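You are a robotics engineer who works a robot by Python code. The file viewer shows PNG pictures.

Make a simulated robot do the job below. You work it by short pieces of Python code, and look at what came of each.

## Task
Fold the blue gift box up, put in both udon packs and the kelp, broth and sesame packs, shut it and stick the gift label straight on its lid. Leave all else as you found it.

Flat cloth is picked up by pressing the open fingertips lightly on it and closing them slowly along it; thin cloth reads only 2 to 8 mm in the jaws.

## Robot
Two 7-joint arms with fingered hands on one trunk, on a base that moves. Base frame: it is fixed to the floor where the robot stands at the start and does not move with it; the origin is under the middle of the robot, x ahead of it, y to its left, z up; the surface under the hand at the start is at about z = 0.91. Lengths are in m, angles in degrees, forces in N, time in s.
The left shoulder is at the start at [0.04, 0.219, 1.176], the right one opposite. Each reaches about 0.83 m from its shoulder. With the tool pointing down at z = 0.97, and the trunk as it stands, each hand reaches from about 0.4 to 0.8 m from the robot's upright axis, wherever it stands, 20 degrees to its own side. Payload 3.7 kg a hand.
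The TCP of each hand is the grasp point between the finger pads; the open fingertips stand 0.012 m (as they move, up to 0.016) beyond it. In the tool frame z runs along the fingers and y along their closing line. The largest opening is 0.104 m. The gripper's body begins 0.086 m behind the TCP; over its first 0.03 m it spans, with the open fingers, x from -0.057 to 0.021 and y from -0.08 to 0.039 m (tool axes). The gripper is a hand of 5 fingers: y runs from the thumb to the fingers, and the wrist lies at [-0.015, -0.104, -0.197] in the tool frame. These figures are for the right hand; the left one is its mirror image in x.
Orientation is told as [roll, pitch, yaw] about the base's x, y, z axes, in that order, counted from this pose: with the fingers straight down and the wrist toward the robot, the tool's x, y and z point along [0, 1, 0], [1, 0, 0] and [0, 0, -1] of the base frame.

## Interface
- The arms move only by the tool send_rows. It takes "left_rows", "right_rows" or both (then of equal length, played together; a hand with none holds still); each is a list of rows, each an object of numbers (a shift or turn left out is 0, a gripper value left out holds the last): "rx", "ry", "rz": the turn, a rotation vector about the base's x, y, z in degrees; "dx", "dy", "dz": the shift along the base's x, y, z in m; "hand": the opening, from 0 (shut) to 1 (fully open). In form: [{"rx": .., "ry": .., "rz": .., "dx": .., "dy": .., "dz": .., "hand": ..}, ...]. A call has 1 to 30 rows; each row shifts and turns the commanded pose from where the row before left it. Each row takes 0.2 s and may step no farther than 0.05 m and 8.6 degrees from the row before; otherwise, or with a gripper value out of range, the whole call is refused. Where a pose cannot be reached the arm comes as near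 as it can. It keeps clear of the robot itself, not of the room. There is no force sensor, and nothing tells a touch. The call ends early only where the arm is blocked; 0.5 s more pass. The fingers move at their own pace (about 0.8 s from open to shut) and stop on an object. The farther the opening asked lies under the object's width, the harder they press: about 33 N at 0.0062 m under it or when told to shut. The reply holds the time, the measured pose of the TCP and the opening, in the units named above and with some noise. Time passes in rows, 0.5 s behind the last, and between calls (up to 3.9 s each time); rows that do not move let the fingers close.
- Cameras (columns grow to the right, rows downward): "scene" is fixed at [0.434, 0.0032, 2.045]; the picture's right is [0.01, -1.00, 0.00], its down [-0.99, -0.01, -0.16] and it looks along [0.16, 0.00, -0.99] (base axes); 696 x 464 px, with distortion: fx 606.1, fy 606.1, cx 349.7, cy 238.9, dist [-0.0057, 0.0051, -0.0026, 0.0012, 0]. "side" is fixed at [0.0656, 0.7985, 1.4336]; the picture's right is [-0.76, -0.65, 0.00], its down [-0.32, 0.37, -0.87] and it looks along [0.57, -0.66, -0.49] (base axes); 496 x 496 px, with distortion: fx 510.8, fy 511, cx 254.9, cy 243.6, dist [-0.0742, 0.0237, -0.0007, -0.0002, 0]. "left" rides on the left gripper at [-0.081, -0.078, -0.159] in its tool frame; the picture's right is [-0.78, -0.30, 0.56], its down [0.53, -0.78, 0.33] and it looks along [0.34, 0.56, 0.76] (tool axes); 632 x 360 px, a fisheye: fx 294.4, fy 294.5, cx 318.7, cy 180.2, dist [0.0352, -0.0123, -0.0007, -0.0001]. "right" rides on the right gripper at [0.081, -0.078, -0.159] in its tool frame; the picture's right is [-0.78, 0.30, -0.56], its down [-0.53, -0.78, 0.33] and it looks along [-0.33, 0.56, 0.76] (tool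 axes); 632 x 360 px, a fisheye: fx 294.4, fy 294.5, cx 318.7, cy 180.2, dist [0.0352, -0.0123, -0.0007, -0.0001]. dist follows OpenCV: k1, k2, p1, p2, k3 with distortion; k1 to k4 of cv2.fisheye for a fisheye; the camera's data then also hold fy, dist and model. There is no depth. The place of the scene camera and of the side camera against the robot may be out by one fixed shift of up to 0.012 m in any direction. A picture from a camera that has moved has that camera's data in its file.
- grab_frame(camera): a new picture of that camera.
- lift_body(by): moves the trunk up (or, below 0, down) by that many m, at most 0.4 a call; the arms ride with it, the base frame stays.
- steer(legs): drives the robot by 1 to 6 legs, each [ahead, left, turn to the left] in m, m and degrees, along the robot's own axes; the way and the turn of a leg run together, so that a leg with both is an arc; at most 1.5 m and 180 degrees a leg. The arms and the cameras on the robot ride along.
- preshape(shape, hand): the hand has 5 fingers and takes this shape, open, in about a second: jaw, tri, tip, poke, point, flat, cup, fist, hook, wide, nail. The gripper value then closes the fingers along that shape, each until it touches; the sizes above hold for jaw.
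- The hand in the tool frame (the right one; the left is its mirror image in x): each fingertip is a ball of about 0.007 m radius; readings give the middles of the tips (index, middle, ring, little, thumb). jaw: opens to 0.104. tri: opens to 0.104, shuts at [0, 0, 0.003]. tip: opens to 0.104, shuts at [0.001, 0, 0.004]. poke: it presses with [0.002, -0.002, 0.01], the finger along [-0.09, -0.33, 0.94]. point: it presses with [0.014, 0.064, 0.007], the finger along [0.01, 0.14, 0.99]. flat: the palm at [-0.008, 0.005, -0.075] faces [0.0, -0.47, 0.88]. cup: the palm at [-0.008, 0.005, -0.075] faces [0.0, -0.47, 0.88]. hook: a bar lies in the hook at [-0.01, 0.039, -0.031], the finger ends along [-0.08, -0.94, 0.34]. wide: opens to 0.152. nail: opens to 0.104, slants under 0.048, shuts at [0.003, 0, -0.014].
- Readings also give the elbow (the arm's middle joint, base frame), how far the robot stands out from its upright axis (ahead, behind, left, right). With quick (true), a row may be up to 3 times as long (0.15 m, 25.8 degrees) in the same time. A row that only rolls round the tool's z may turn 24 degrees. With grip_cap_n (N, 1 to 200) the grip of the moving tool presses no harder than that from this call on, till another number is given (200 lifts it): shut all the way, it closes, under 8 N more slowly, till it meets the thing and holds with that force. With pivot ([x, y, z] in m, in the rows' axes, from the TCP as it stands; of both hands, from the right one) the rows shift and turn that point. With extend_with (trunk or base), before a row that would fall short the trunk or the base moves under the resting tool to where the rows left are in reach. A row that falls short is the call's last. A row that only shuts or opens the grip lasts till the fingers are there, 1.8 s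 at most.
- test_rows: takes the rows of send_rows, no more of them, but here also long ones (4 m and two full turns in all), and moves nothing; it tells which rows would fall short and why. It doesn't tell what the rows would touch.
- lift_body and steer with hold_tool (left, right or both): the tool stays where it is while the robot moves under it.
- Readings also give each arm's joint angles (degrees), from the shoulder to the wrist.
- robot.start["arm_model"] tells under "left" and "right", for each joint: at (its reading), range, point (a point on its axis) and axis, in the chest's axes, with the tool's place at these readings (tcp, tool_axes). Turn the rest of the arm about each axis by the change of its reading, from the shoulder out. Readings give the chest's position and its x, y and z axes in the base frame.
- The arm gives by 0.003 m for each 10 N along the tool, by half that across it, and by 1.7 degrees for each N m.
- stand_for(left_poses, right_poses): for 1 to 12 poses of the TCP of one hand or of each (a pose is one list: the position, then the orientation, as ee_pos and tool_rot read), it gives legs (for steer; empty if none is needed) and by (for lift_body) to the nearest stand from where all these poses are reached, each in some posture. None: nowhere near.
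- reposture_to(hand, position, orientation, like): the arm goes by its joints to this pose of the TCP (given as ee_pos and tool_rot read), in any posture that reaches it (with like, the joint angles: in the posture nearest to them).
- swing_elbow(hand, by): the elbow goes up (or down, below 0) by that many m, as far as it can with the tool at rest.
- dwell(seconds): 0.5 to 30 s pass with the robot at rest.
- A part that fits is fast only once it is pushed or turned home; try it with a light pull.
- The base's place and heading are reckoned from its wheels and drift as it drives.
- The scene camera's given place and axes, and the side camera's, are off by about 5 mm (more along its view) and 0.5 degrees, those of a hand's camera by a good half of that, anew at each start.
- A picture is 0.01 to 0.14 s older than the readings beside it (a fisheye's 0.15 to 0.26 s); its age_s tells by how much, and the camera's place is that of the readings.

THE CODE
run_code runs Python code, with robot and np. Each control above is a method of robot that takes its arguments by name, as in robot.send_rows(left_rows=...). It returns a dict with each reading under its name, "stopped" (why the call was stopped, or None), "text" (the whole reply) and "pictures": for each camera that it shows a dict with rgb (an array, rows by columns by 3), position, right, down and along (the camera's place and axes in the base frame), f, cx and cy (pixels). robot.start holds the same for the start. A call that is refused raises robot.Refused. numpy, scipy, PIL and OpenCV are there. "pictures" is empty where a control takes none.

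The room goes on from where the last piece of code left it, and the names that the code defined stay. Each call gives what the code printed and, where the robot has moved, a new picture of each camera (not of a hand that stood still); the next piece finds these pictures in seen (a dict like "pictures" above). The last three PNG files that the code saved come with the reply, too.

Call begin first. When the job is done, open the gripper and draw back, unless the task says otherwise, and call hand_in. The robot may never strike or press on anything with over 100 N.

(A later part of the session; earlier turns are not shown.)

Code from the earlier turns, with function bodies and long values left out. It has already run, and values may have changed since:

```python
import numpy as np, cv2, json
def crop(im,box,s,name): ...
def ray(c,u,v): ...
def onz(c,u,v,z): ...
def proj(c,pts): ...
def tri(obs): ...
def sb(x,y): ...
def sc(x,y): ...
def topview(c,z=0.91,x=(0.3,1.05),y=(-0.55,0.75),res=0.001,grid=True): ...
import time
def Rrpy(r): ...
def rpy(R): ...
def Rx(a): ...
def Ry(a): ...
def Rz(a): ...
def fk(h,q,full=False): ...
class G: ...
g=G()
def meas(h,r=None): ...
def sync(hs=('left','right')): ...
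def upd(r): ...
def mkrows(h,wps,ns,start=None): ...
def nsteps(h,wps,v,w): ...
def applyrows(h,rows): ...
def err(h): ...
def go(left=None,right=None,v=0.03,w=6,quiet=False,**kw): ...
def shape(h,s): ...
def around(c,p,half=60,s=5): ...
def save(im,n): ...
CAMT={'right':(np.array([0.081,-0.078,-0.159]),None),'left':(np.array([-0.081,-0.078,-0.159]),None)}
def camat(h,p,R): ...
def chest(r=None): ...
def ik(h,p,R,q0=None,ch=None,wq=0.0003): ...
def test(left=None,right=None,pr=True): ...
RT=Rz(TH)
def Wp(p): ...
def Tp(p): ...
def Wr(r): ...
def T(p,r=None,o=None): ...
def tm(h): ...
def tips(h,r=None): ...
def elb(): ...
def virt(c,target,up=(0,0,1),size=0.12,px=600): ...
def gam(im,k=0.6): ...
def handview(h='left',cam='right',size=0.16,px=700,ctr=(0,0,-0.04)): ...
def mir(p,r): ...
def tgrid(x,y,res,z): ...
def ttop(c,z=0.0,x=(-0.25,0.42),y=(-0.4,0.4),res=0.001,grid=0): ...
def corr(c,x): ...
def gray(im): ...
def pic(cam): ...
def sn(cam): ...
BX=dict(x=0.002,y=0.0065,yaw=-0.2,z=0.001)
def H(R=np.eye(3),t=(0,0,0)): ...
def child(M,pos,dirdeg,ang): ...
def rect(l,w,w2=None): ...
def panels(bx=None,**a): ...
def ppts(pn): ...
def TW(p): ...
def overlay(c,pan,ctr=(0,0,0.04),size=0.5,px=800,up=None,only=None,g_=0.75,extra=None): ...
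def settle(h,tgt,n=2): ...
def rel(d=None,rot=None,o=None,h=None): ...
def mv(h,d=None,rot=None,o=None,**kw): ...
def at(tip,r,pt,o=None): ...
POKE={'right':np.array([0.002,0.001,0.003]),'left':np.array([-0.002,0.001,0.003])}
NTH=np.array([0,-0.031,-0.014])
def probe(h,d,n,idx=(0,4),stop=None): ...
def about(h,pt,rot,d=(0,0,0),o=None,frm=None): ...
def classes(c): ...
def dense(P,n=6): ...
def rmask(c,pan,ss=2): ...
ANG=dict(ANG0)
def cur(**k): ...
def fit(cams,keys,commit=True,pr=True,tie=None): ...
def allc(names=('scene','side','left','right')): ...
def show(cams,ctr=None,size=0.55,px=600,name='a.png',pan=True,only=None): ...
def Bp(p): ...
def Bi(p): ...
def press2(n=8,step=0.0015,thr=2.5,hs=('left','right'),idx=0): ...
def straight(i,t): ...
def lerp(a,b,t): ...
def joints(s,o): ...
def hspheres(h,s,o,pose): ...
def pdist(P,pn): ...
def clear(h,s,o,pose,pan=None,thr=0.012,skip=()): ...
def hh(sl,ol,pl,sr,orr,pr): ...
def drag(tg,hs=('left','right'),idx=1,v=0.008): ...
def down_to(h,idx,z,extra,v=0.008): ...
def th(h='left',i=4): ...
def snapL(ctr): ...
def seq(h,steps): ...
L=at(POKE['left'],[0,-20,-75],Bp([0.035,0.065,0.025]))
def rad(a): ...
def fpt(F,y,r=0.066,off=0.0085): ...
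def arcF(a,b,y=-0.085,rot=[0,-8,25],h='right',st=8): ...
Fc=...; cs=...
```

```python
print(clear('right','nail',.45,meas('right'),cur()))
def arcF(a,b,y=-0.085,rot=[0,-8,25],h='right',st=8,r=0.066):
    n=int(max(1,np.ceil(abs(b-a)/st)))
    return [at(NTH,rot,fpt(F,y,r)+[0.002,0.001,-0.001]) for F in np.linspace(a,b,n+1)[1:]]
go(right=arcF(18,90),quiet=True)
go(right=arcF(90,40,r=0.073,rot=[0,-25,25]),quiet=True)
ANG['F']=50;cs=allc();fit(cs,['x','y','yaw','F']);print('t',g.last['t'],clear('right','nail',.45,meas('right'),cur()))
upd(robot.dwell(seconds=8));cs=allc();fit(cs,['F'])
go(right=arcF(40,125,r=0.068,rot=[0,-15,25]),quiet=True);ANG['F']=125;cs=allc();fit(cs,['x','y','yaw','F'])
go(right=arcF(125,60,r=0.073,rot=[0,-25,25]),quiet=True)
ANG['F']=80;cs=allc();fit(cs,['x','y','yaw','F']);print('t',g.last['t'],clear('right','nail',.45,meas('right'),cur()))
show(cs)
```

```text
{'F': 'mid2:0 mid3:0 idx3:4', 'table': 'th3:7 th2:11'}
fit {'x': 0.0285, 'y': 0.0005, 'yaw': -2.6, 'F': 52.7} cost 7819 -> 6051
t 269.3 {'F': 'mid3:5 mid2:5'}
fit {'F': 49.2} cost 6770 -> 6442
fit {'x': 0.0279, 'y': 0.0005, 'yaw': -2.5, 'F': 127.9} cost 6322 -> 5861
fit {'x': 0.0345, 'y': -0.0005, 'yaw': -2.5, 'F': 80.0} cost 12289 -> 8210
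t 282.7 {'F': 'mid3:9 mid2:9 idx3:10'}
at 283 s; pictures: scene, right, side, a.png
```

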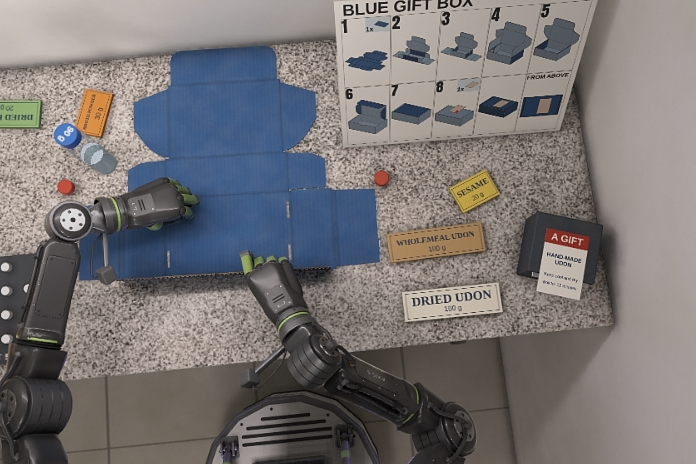

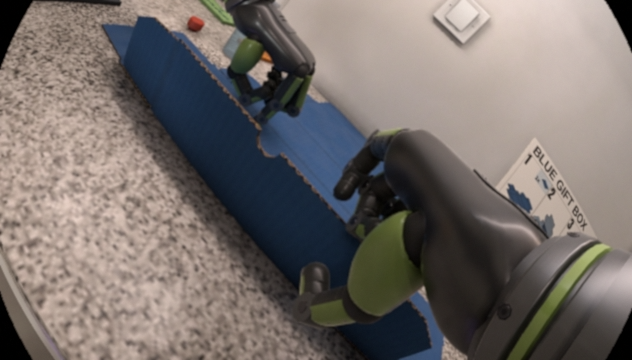

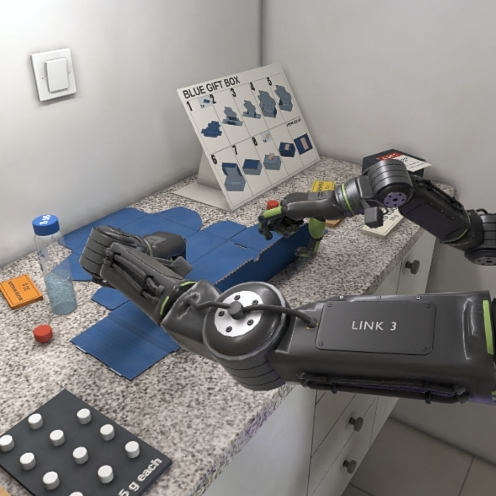

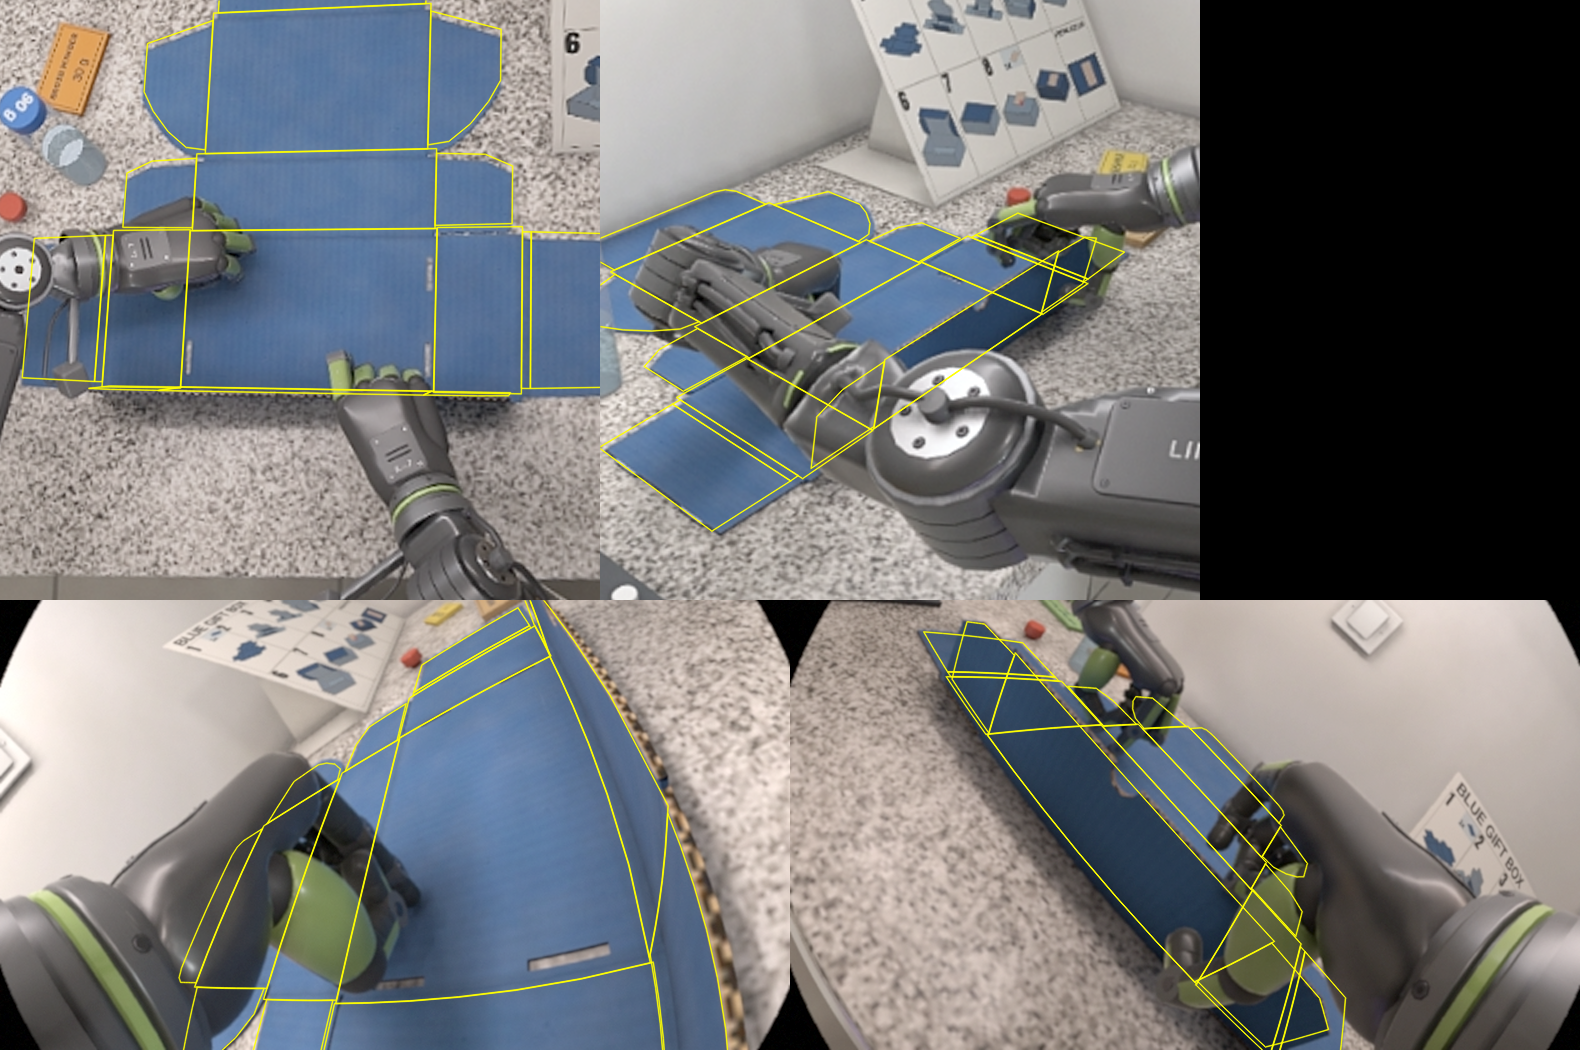

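```python
def hstate(h):
    s=g.last[h+'_shape'];o=g.last[h+'_gripper_width']/(0.152 if s=='wide' else 0.104);return s,min(o,1)
def robmask(c):
    h_,w_=c['rgb'].shape[:2];m=np.zeros((h_,w_),np.uint8)
    for h in('left','right'):
        s,o=hstate(h);P,Rr,N=hspheres(h,s,o,meas(h));P=TW(P)
        cp,cR=chest();pts=fk(h,g.last[h+'_joint angles'],True)[2]@cR.T+cp
        ar=np.vstack([np.linspace(pts[3],pts[5],15),np.linspace(pts[1],pts[3],12)])
        P=np.vstack([P,ar]);Rr=np.r_[Rr+0.003,np.full(15,.058),np.full(12,.07)];N=np.r_[N,['arm']*27]
        d=P-c['position'];D=np.linalg.norm(d,axis=1);ok=(d@c['along']>0.25*D)&(D>Rr*1.05)
        if c['model']=='fisheye' and np.linalg.norm(meas(h)[0]+meas(h)[1]@CAMT[h][0]-c['position'])<0.02: ok&=(N!='cam')&(N!='arm')
        uv=proj(c,P[ok]);rr=c['f']*np.arcsin(Rr[ok]/D[ok])*1.1
        for (u,v),r_ in zip(uv,rr):
            if abs(u)<3000 and abs(v)<3000: cv2.circle(m,(int(u),int(v)),int(r_+1),1,-1)
    return m>0
_cl0=classes
def classes(c):
    blue,bg=_cl0(c);m=c.get('rm')
    if m is not None: blue=blue&~m;bg=bg&~m
    return blue,bg
def allc(names=('scene','side','left','right')):
    out=[]
    for n in names:
        c=pic(n);c['rm']=robmask(c);out.append(c)
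    return out
go(left=rel([0,0.02,0.06],h='left'),right=rel([-0.004,0,0.06],h='right'),quiet=True)
go(left=T([-0.1,0.16,0.16],[0,-15,-20]),right=T([-0.1,-0.16,0.16],[0,-15,20]),quiet=True)
cs=allc();BX['x']=0.027;fit(cs,['x','y','yaw','F','FL','FR'])
ims=[]
for c in cs:
    b,bg=classes(c);im=c['rgb']//2;im[b]=(0,0,255);im[bg]=(200,200,200);im[c['rm']]=im[c['rm']]//2+np.uint8([100,0,0]);ims.append(cv2.resize(im,(int(im.shape[1]*360/im.shape[0]),360)))
save(np.hstack(ims),'b.png');show(cs)
```

```text
fit {'x': 0.027, 'y': 0.0001, 'yaw': -2.5, 'F': 95.0, 'FL': 0.0, 'FR': -7.5} cost 3312 -> 3256
at 287 s; pictures: scene, right, left, side, a.png
```

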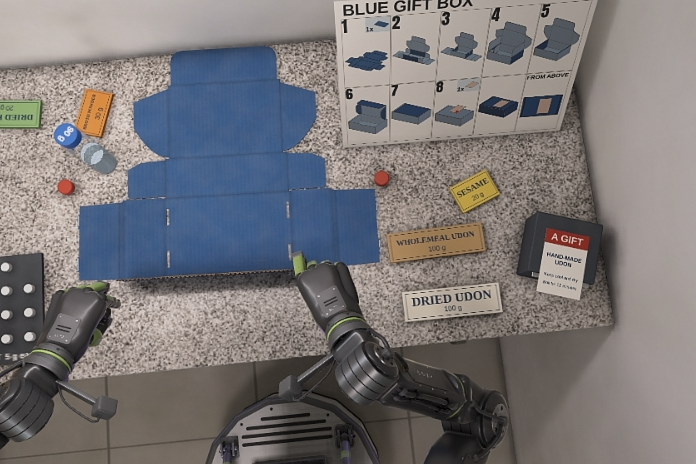

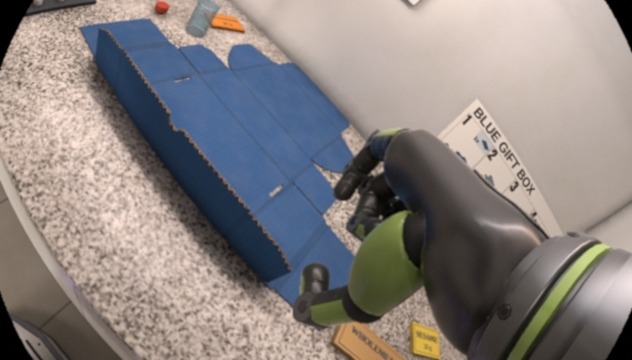

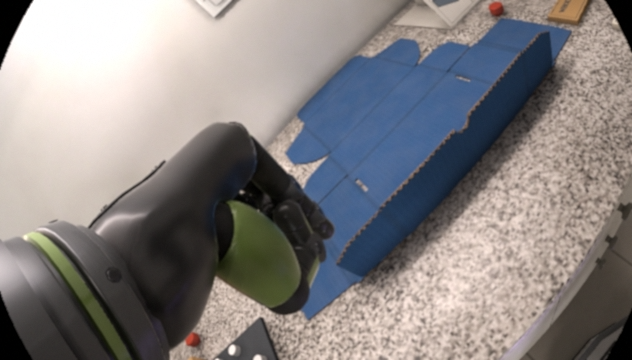

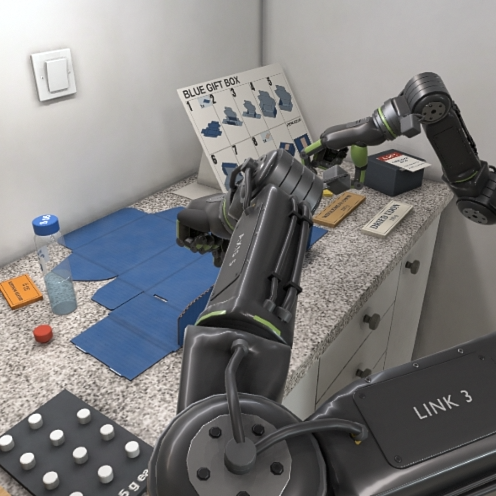

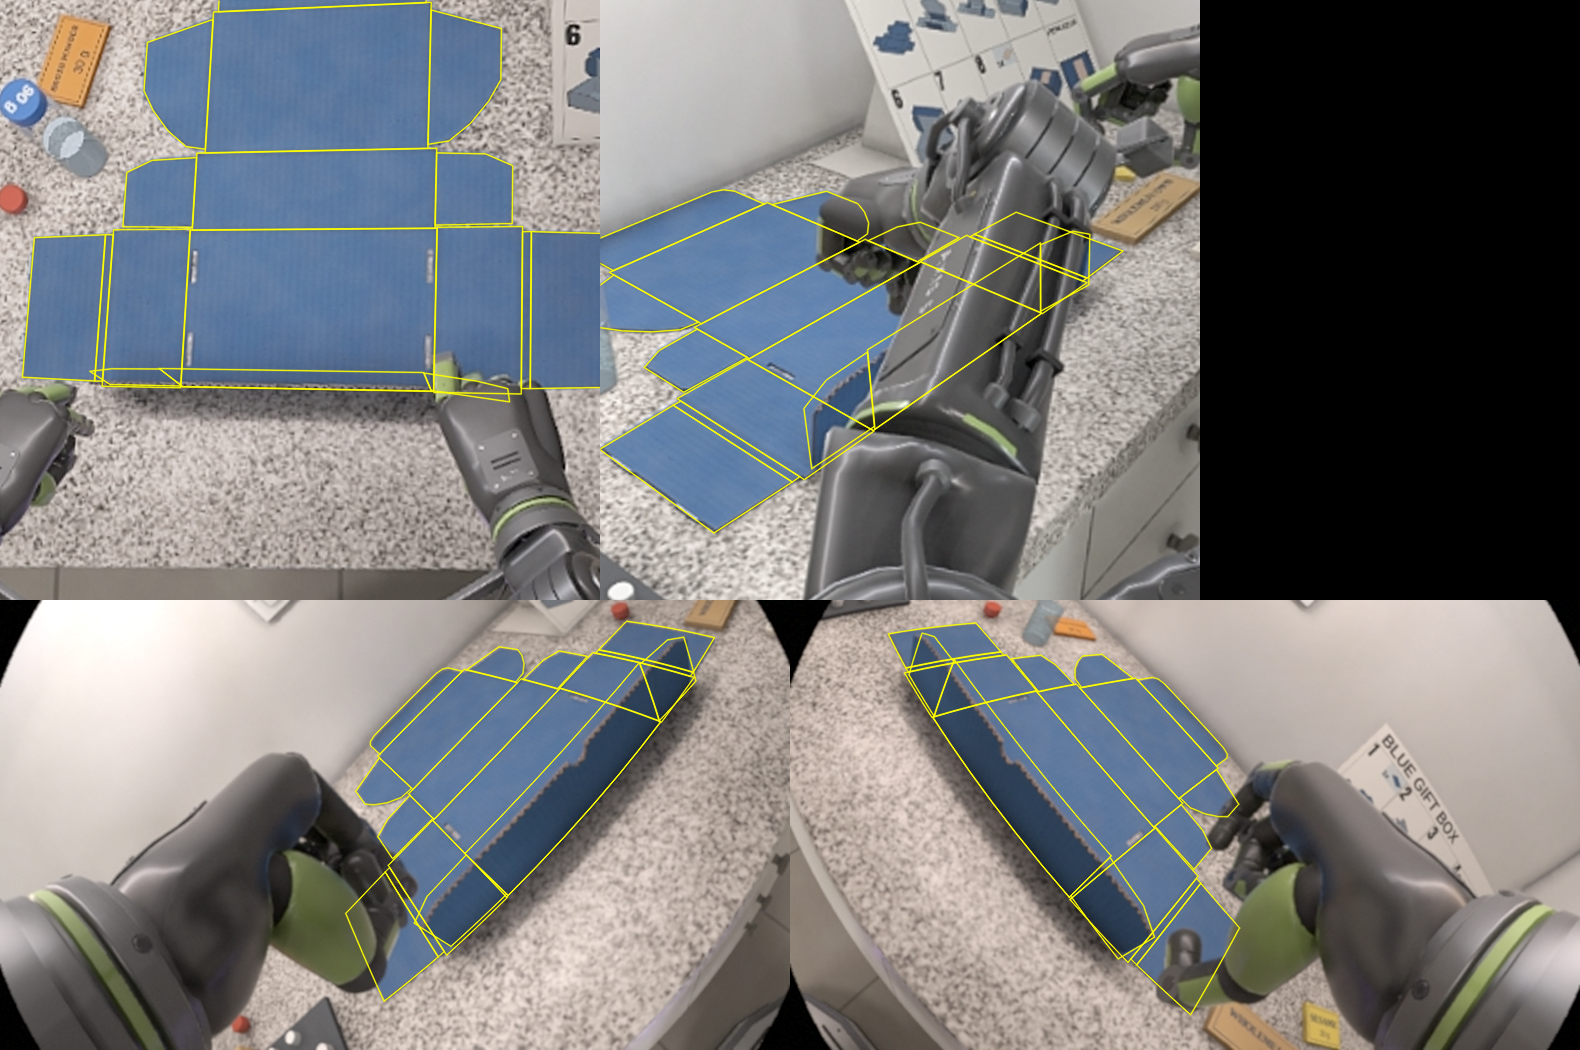

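```python
from scipy.spatial import cKDTree
def edgepix(c,blue):
    im=c['rgb'].astype(np.float32);s=cv2.GaussianBlur((im[...,2]-im[...,0])/(im[...,2]+im[...,0]+10),(0,0),0.6)
    k=cv2.getStructuringElement(cv2.MORPH_ELLIPSE,(7,7));cl=cv2.morphologyEx(s,cv2.MORPH_CLOSE,k)
    m=(cl-s>0.11)&(cl>0.22)
    if c.get('rm') is not None: m&=~c['rm']
    v,u=np.nonzero(m);return np.c_[u,v].astype(float)
SLOTS=[(x0,x1,y) for x0,x1 in((-.056,-.024),(.024,.056)) for y in(-.1143,.1143)]
def edgepts(pan):
    out=[]
    for k,pn in pan.items():
        if k in('base','Ls','Rs'):continue
        P=ppts(pn)
        for i in range(len(P)-1):
            out.append(np.linspace(P[i],P[i+1],int(np.linalg.norm(P[i+1]-P[i])/0.0015)+2))
    M=pan['base'][0]
    for x0,x1,y in SLOTS: out.append(np.linspace((M@[x0,y,0,1])[:3],(M@[x1,y,0,1])[:3],20))
    return np.vstack(out)
def fit(cams,keys,commit=True,pr=True,we=0.8,steps=(3,1.5,0.7,0.3,0.12)):
    cl=[classes(c) for c in cams];ep=[edgepix(c,b) for c,(b,_) in zip(cams,cl)]
    sc={k:(0.002 if k in('x','y','z') else 1 if k in('yaw','pitch','roll') else 4) for k in keys}
    x0=np.array([(BX[k] if k in BX else ANG[k])/sc[k] for k in keys],float)
    def unpack(x):
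        b=dict(BX);a=dict(ANG)
        for k,v in zip(keys,x): (b if k in BX else a)[k]=float(v*sc[k])
        return b,a
    def cost(x):
        b,a=unpack(x);pan=panels(b,**a);e=0;E=TW(edgepts(pan))
        for c,(blue,bg),px in zip(cams,cl,ep):
            m=rmask(c,pan);e+=(1-m[blue]).sum()+m[bg].sum()
            if len(px):
                d,_=cKDTree(proj(c,E)).query(px,distance_upper_bound=30);d=np.minimum(d,30);e+=we*(np.minimum(d,4)+0.15*d).sum()
        return e
    x=x0.copy();f=cost(x);f0=f
    for stp in steps:
        for it in range(6):
            imp=False
            for i in range(len(x)):
                for s in(1,-1):
                    ok=False
                    while True:
                        y=x.copy();y[i]+=s*stp;fy=cost(y)
                        if fy<f-1.5: x,f=y,fy;imp=ok=True
                        else: break
                    if ok:break
            if not imp:break
    b,a=unpack(x)
    if pr: print('fit',{k:round((b if k in BX else a)[k],4 if k in('x','y','z') else 1) for k in keys},'cost',round(f0),'->',round(f))
    if commit: BX.update(b);ANG.update(a)
_pan0=panels
BX.update(pitch=0.,roll=0.)
def panels(bx=None,**a):
    bx=bx or BX;b0=dict(x=0,y=0,z=0,yaw=0);out=_pan0(b0,**a)
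    M=H(Rz(bx['yaw'])@Ry(bx['pitch'])@Rx(bx['roll']),(bx['x'],bx['y'],bx['z']))
    return {k:(M@m,p) for k,(m,p) in out.items()}
ANG.update(F=82,FL=0,FR=0);t=time.time()
fit(cs,['x','y','yaw','F','FL','FR']);print(time.time()-t)
show(cs)
```

```text
fit {'x': 0.0278, 'y': -0.0003, 'yaw': -2.5, 'F': 84.4, 'FL': 0.0, 'FR': 0.4} cost 9716 -> 6731
6.226942777633667
at 287 s; pictures: a.png
```

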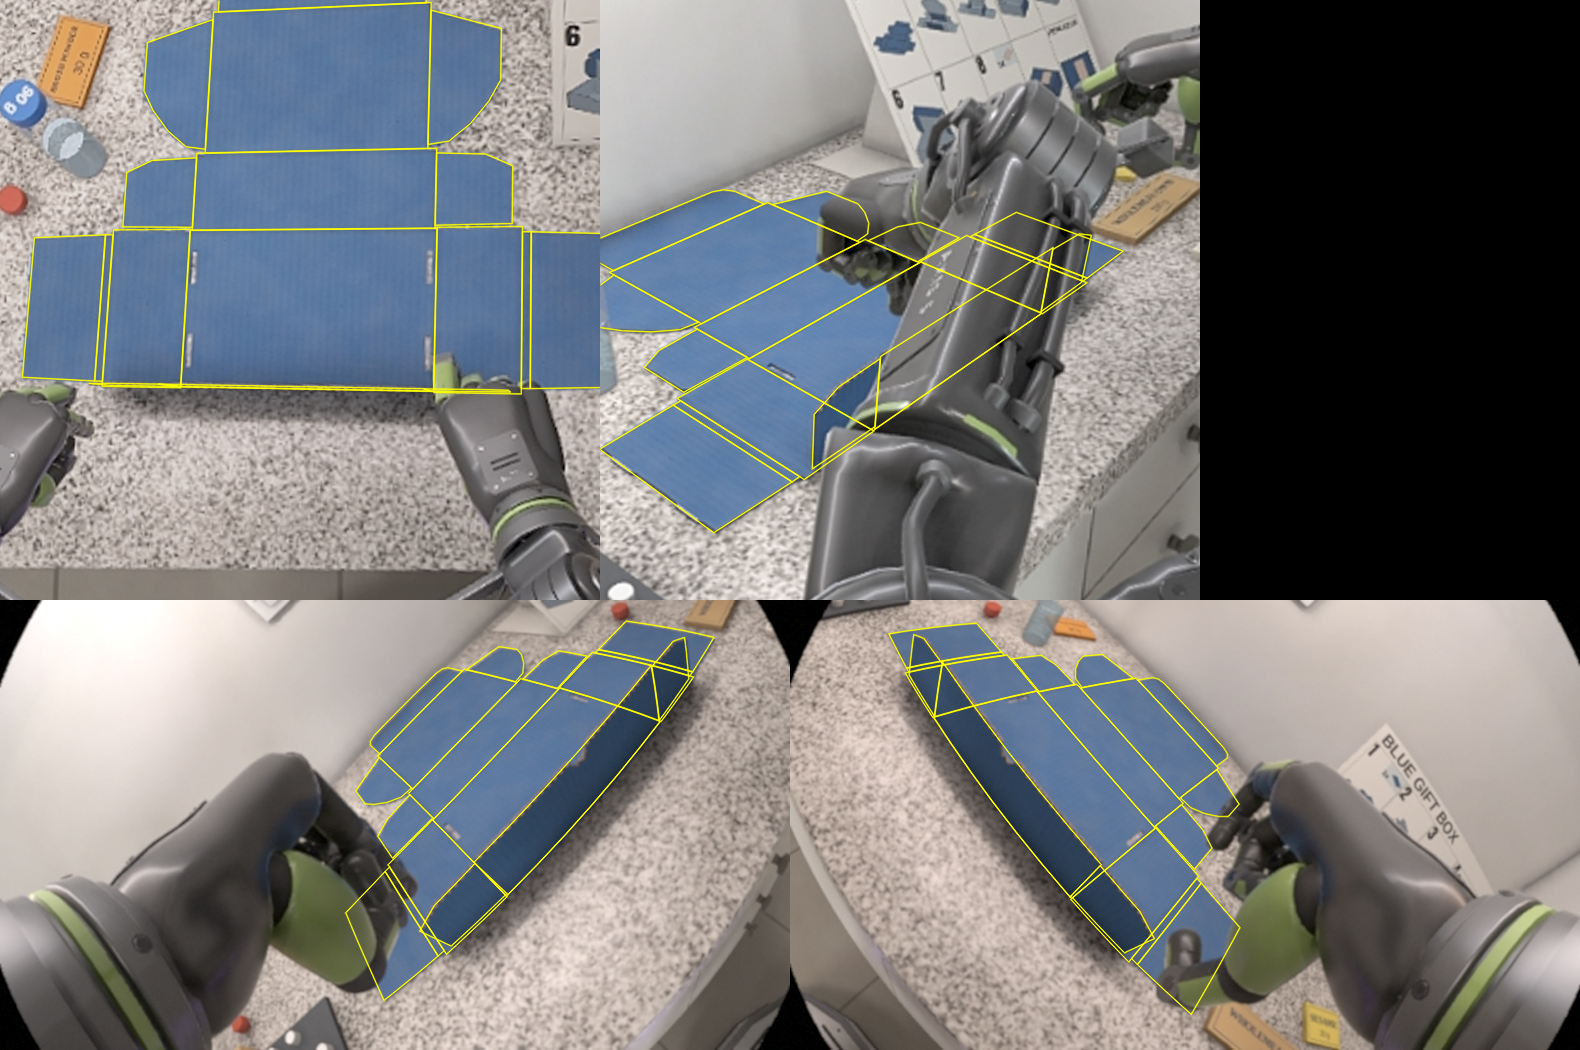

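```python
shape('left','tri')
def ppt(name,u,v,w=0,pan=None): return ((pan or cur())[name][0]@[u,v,w,1])[:3]
gp=ppt('F',0.053,0.0);rot=[0,-(90-ANG['F']),BX['yaw']]
up=T(gp+[-0.005,0,0.05],rot,0.35);L=T(gp,rot,0.35)
print(clear('left','tri',.35,L,cur()))
go(left=up,right=T([-0.08,-0.26,0.16],[0,-15,35]),quiet=True);go(left=L,v=0.012,quiet=True);settle('left',L)
go(left=(None,None,0.0),grip_cap_n=18);upd(robot.dwell(seconds=0.6))
print(g.last['left_gripper_width'],g.last['left_fingertips'])
def boxmove(h,tg,frm=None):
    b=frm or BX;M0=H(Rz(b['yaw']),(b['x'],b['y'],0));M1=H(Rz(tg['yaw']),(tg['x'],tg['y'],tg.get('dz',0)));D=M1@np.linalg.inv(M0)
    p,R=g.cmd[h];return (Wp((D@np.r_[Tp(p),1])[:3]),RT@D[:3,:3]@RT.T@R,None)
tg=dict(x=-0.085,y=0.008,yaw=0)
go(left=[boxmove('left',dict(x=-0.01,y=0.002,yaw=-1.5)),boxmove('left',tg)],v=0.01);BX.update(tg)
cs=allc();fit(cs,['x','y','yaw','F'])
```

```text
{'F': 'ring3:8 ring2:8'}
left pos [0.5515 0.241  0.9617] rot [0.1, -5.9, 3.8] err mm [-0.  -1.7 -0.6] [0.6 0.  0.1] w 0.0004
0.002 [[-0.0066, 0.0037, 0.0036], [0.0141, 0.0036, 0.0045], [0.0246, -0.0056, -0.0647], [0.0357, -0.0065, -0.0685], [0.0007, -0.0088, 0.0021]]
left pos [0.4369 0.234  0.9644] rot [-0.2, -6.2, 6.2] err mm [-1.8 -1.1  2.1] [ 0.3 -0.3  0. ] w 0.0
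fit {'x': -0.0834, 'y': 0.0086, 'yaw': 0.7, 'F': 84.0} cost 6640 -> 5137
at 299 s; pictures: scene, right, left, side
```

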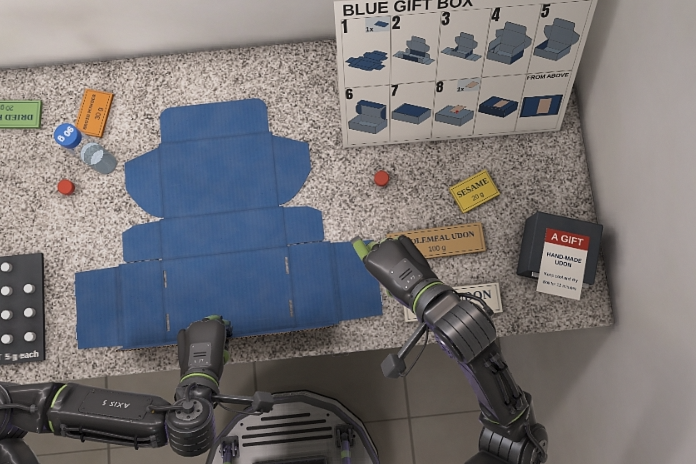

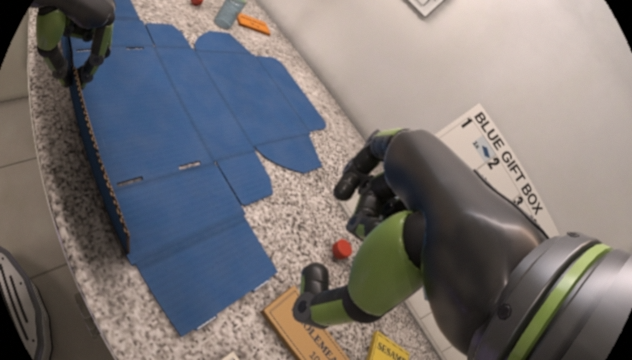

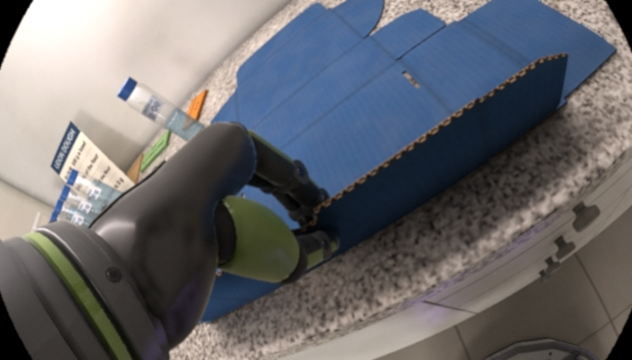

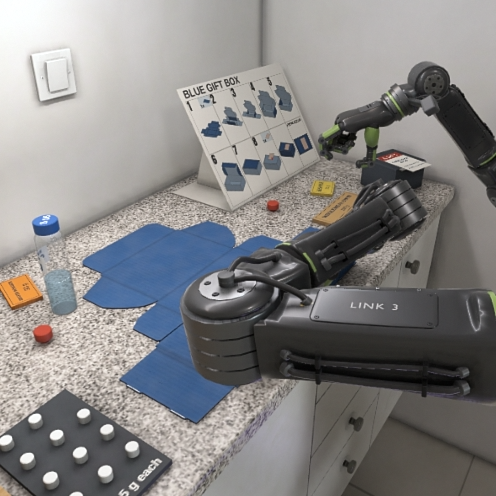

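```python
go(left=rel([0.005,0,0.08],rot=[0,8,0],h='left'),v=0.012)
BX.update(z=0.05,pitch=18,x=-0.08);ANG.update(B=10,lid=8,L=-3,R=-3)
cs=allc();fit(cs,['x','y','z','pitch','roll','yaw','F','B','lid','tuck','L','R'])
show(cs,ctr=(0,0,0.04),size=0.6)
pan=cur()
for k in('B','lid','BR','DR','Ri'): print(k,ppts(pan[k]).round(3).tolist())
```

```text
left pos [0.442  0.2342 1.0416] rot [0.0, 2.3, 5.9] err mm [-1.7 -1.4 -0.7] [ 0.5  0.3 -0.3] w 0.0
fit {'x': -0.0935, 'y': 0.0105, 'z': 0.059, 'pitch': 15.6, 'roll': 0.3, 'yaw': 1.3, 'F': 80.2, 'B': 6.6, 'lid': 3.9, 'tuck': -4.8, 'L': 2.1, 'R': 2.2} cost 25228 -> 8097
B [[-0.017, -0.106, 0.038], [0.061, -0.105, 0.025], [0.056, 0.132, 0.027], [-0.022, 0.131, 0.039]]
lid [[0.061, -0.096, 0.025], [0.209, -0.093, 0.012], [0.204, 0.127, 0.013], [0.056, 0.124, 0.027]]
BR [[-0.014, -0.106, 0.037], [-0.011, -0.178, 0.037], [0.044, -0.177, 0.028], [0.055, -0.151, 0.026], [0.056, -0.105, 0.026]]
DR [[0.065, -0.096, 0.025], [0.068, -0.116, 0.025], [0.085, -0.136, 0.023], [0.108, -0.152, 0.021], [0.129, -0.163, 0.019], [0.18, -0.162, 0.015], [0.201, -0.093, 0.013]]
Ri [[-0.159, -0.198, 0.081], [-0.154, -0.273, 0.083], [-0.018, -0.27, 0.045], [-0.018, -0.195, 0.042]]
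at 301 s; pictures: scene, left, side, a.png
```

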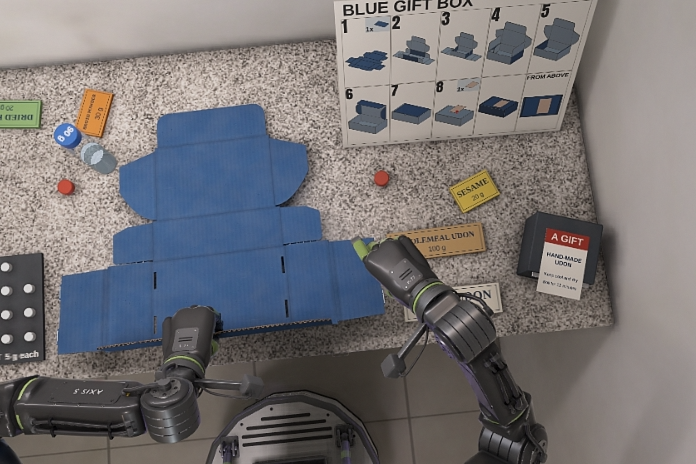

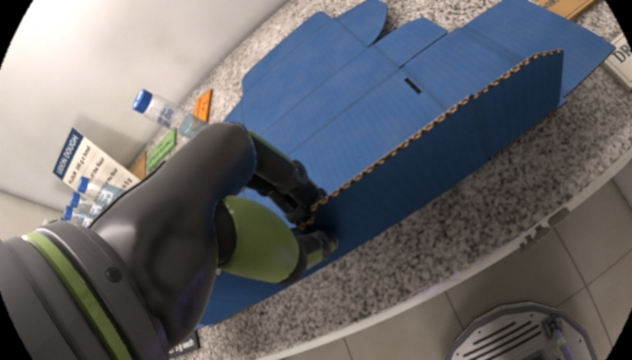

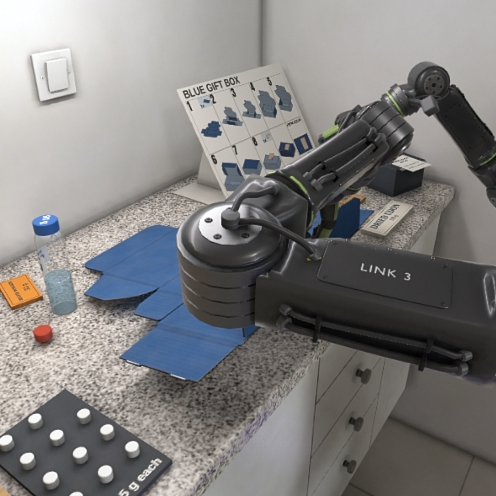

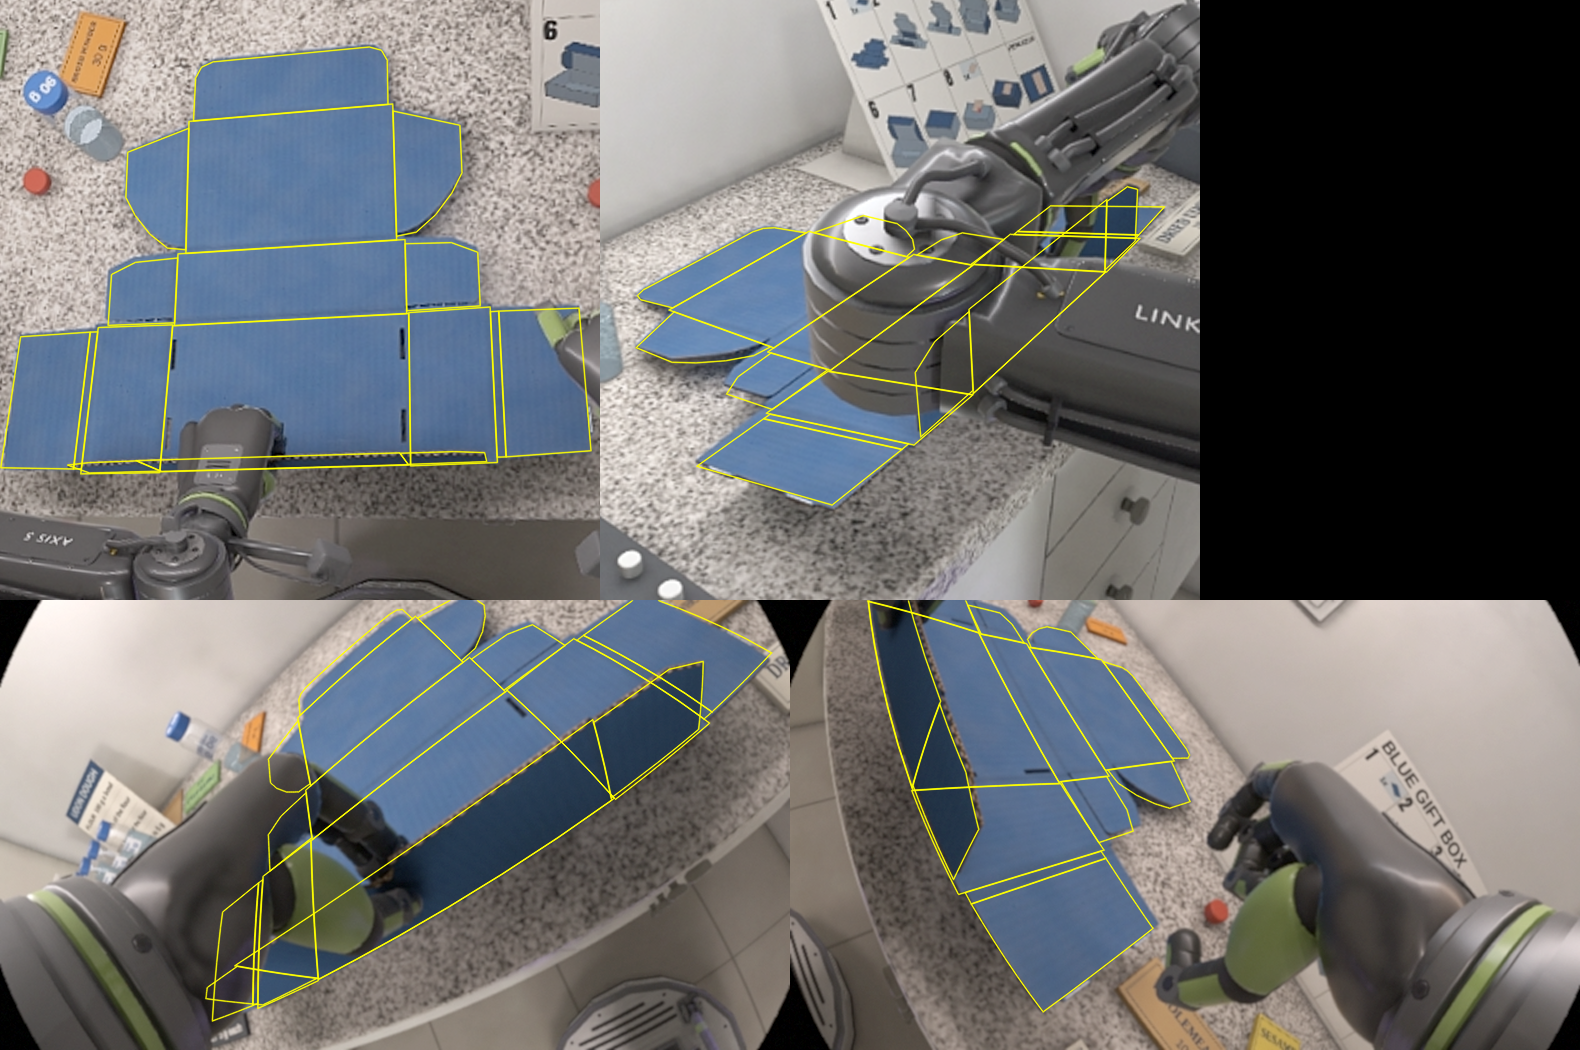

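```python
def imgpts(c):
    im=c['rgb'].astype(np.float32);s=cv2.GaussianBlur((im[...,2]-im[...,0])/(im[...,2]+im[...,0]+10),(0,0),0.6)
    k=cv2.getStructuringElement(cv2.MORPH_ELLIPSE,(7,7));cl=cv2.morphologyEx(s,cv2.MORPH_CLOSE,k)
    m=((cl>0.13)&(cv2.GaussianBlur(im[...,2],(0,0),1)>25)).astype(np.uint8);m=cv2.morphologyEx(m,cv2.MORPH_OPEN,np.ones((3,3),np.uint8))
    n,lab,stt,_=cv2.connectedComponentsWithStats(m);m=np.isin(lab,[i for i in range(1,n) if stt[i,4]>500]).astype(np.uint8)
    e=(m-cv2.erode(m,np.array([[0,1,0],[1,1,1],[0,1,0]],np.uint8)))>0
    light=cv2.dilate(cv2.GaussianBlur(im[...,0],(0,0),1.5),np.ones((7,7),np.uint8))>70
    e&=light;e[:3]=e[-3:]=False;e[:,:3]=e[:,-3:]=False
    if c['model']=='fisheye':
        vv,uu=np.indices(e.shape);e&=np.hypot(uu-c['cx'],vv-c['cy'])<305
    t=(cl-s>0.11)&(cl>0.22)&(m>0)
    if c.get('rm') is not None: e&=~c['rm'];t&=~c['rm']
    v,u=np.nonzero(e);v2,u2=np.nonzero(t)
    return np.r_[np.c_[u,v],np.c_[u2,v2][::2]].astype(float)
def segs(pan,n=0.012):
    A=[];B=[]
    for k,pn in pan.items():
        P=ppts(pn);P=np.vstack([P,P[:1]])
        for i in range(len(P)-1):
            m=int(np.linalg.norm(P[i+1]-P[i])/n-1e-4)+1;Q=np.linspace(P[i],P[i+1],m+1);A.append(Q[:-1]);B.append(Q[1:])
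    M=pan['base'][0]
    for x0,x1,y in SLOTS: A.append([(M@[x0,y,0,1])[:3]]);B.append([(M@[x1,y,0,1])[:3]])
    return np.vstack(A),np.vstack(B)
def fit2(cams,keys,commit=True,pr=True,scales=(8,4,2,1.2,1.0),prior=1.0):
    pts=[imgpts(c) for c in cams]
    sc=np.array([(0.002 if k in('x','y','z') else 1 if k in('yaw','pitch','roll') else 3) for k in keys])
    x0=np.array([(BX[k] if k in BX else ANG[k]) for k in keys],float)/sc;x=x0.copy()
    def unpack(x):
        b=dict(BX);a=dict(ANG)
        for k,v in zip(keys,x*sc): (b if k in BX else a)[k]=float(v)
        return b,a
    def pj(x):
        b,a=unpack(x);A,B=segs(panels(b,**a));A=TW(A);B=TW(B);return [(proj(c,A),proj(c,B)) for c in cams]
    for s in scales:
        for it in range(5):
            cur_=pj(x);js=[pj(x+np.eye(len(x))[i]*0.1) for i in range(len(x))]
            Hs=np.eye(len(x))*(0.5+0.02*prior);gr=0.02*prior*(x-x0);inl=[]
            for ci,(px,(a,b)) in enumerate(zip(pts,cur_)):
                if not len(px): inl.append(0);continue
                E=b-a;L2=(E*E).sum(1)+1e-9;d=px[:,None]-a[None];t=np.clip((d*E).sum(-1)/L2,0,1);dv=d-t[...,None]*E;D=(dv*dv).sum(-1);j=D.argmin(1);ii=np.arange(len(px))
                tj=t[ii,j][:,None];nr=np.c_[-E[j,1],E[j,0]]/np.sqrt(L2[j])[:,None];q=a[j]*(1-tj)+b[j]*tj
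                r=((q-px)*nr).sum(1);w=1/(1+D[ii,j]/s**2)**2
                J=np.array([(((jj[ci][0][j]*(1-tj)+jj[ci][1][j]*tj)-q)*nr).sum(1)/0.1 for jj in js]).T
                Hs+=J.T@(J*w[:,None]);gr=gr+J.T@(r*w);inl.append(round(float((D[ii,j]<2.25).mean()),2))
            dx=-np.linalg.solve(Hs,gr);x=x+dx*min(1,4/max(1e-9,abs(dx).max()))
            if abs(dx).max()<0.03:break
    b,a=unpack(x)
    if pr: print('fit',{k:round((b if k in BX else a)[k],4 if k in('x','y','z') else 1) for k in keys},'inl',inl)
    if commit: BX.update(b);ANG.update(a)
t=time.time();ANG.update(L=0,R=0,tuck=0,B=3,lid=2);BX.update(pitch=12,z=0.063)
fit2(cs,['x','y','z','pitch','roll','yaw','F','B','lid','tuck','L','R']);print(time.time()-t)
show(cs,ctr=(0,0,0.04),size=0.6)
pan=cur()
for k in('B','lid','tuck','Ri'): print(k,ppts(pan[k]).round(3).tolist())
```

```text
fit {'x': -0.0914, 'y': 0.0102, 'z': 0.0614, 'pitch': 12.6, 'roll': 0.4, 'yaw': 1.3, 'F': 82.1, 'B': 3.3, 'lid': 0.8, 'tuck': -0.4, 'L': 1.2, 'R': 0.0} inl [0.76, 0.86, 0.55, 0.58]
7.542572259902954
B [[-0.014, -0.107, 0.044], [0.064, -0.105, 0.031], [0.059, 0.132, 0.033], [-0.019, 0.13, 0.046]]
lid [[0.064, -0.096, 0.031], [0.211, -0.093, 0.009], [0.206, 0.127, 0.011], [0.059, 0.124, 0.033]]
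tuck [[0.211, -0.088, 0.009], [0.263, -0.087, 0.001], [0.276, -0.08, -0.001], [0.281, -0.067, -0.002], [0.277, 0.105, -0.001], [0.272, 0.118, 0.0], [0.259, 0.123, 0.002], [0.206, 0.122, 0.011]]
Ri [[-0.158, -0.199, 0.076], [-0.154, -0.274, 0.075], [-0.016, -0.271, 0.044], [-0.016, -0.196, 0.044]]
at 301 s; pictures: a.png
```

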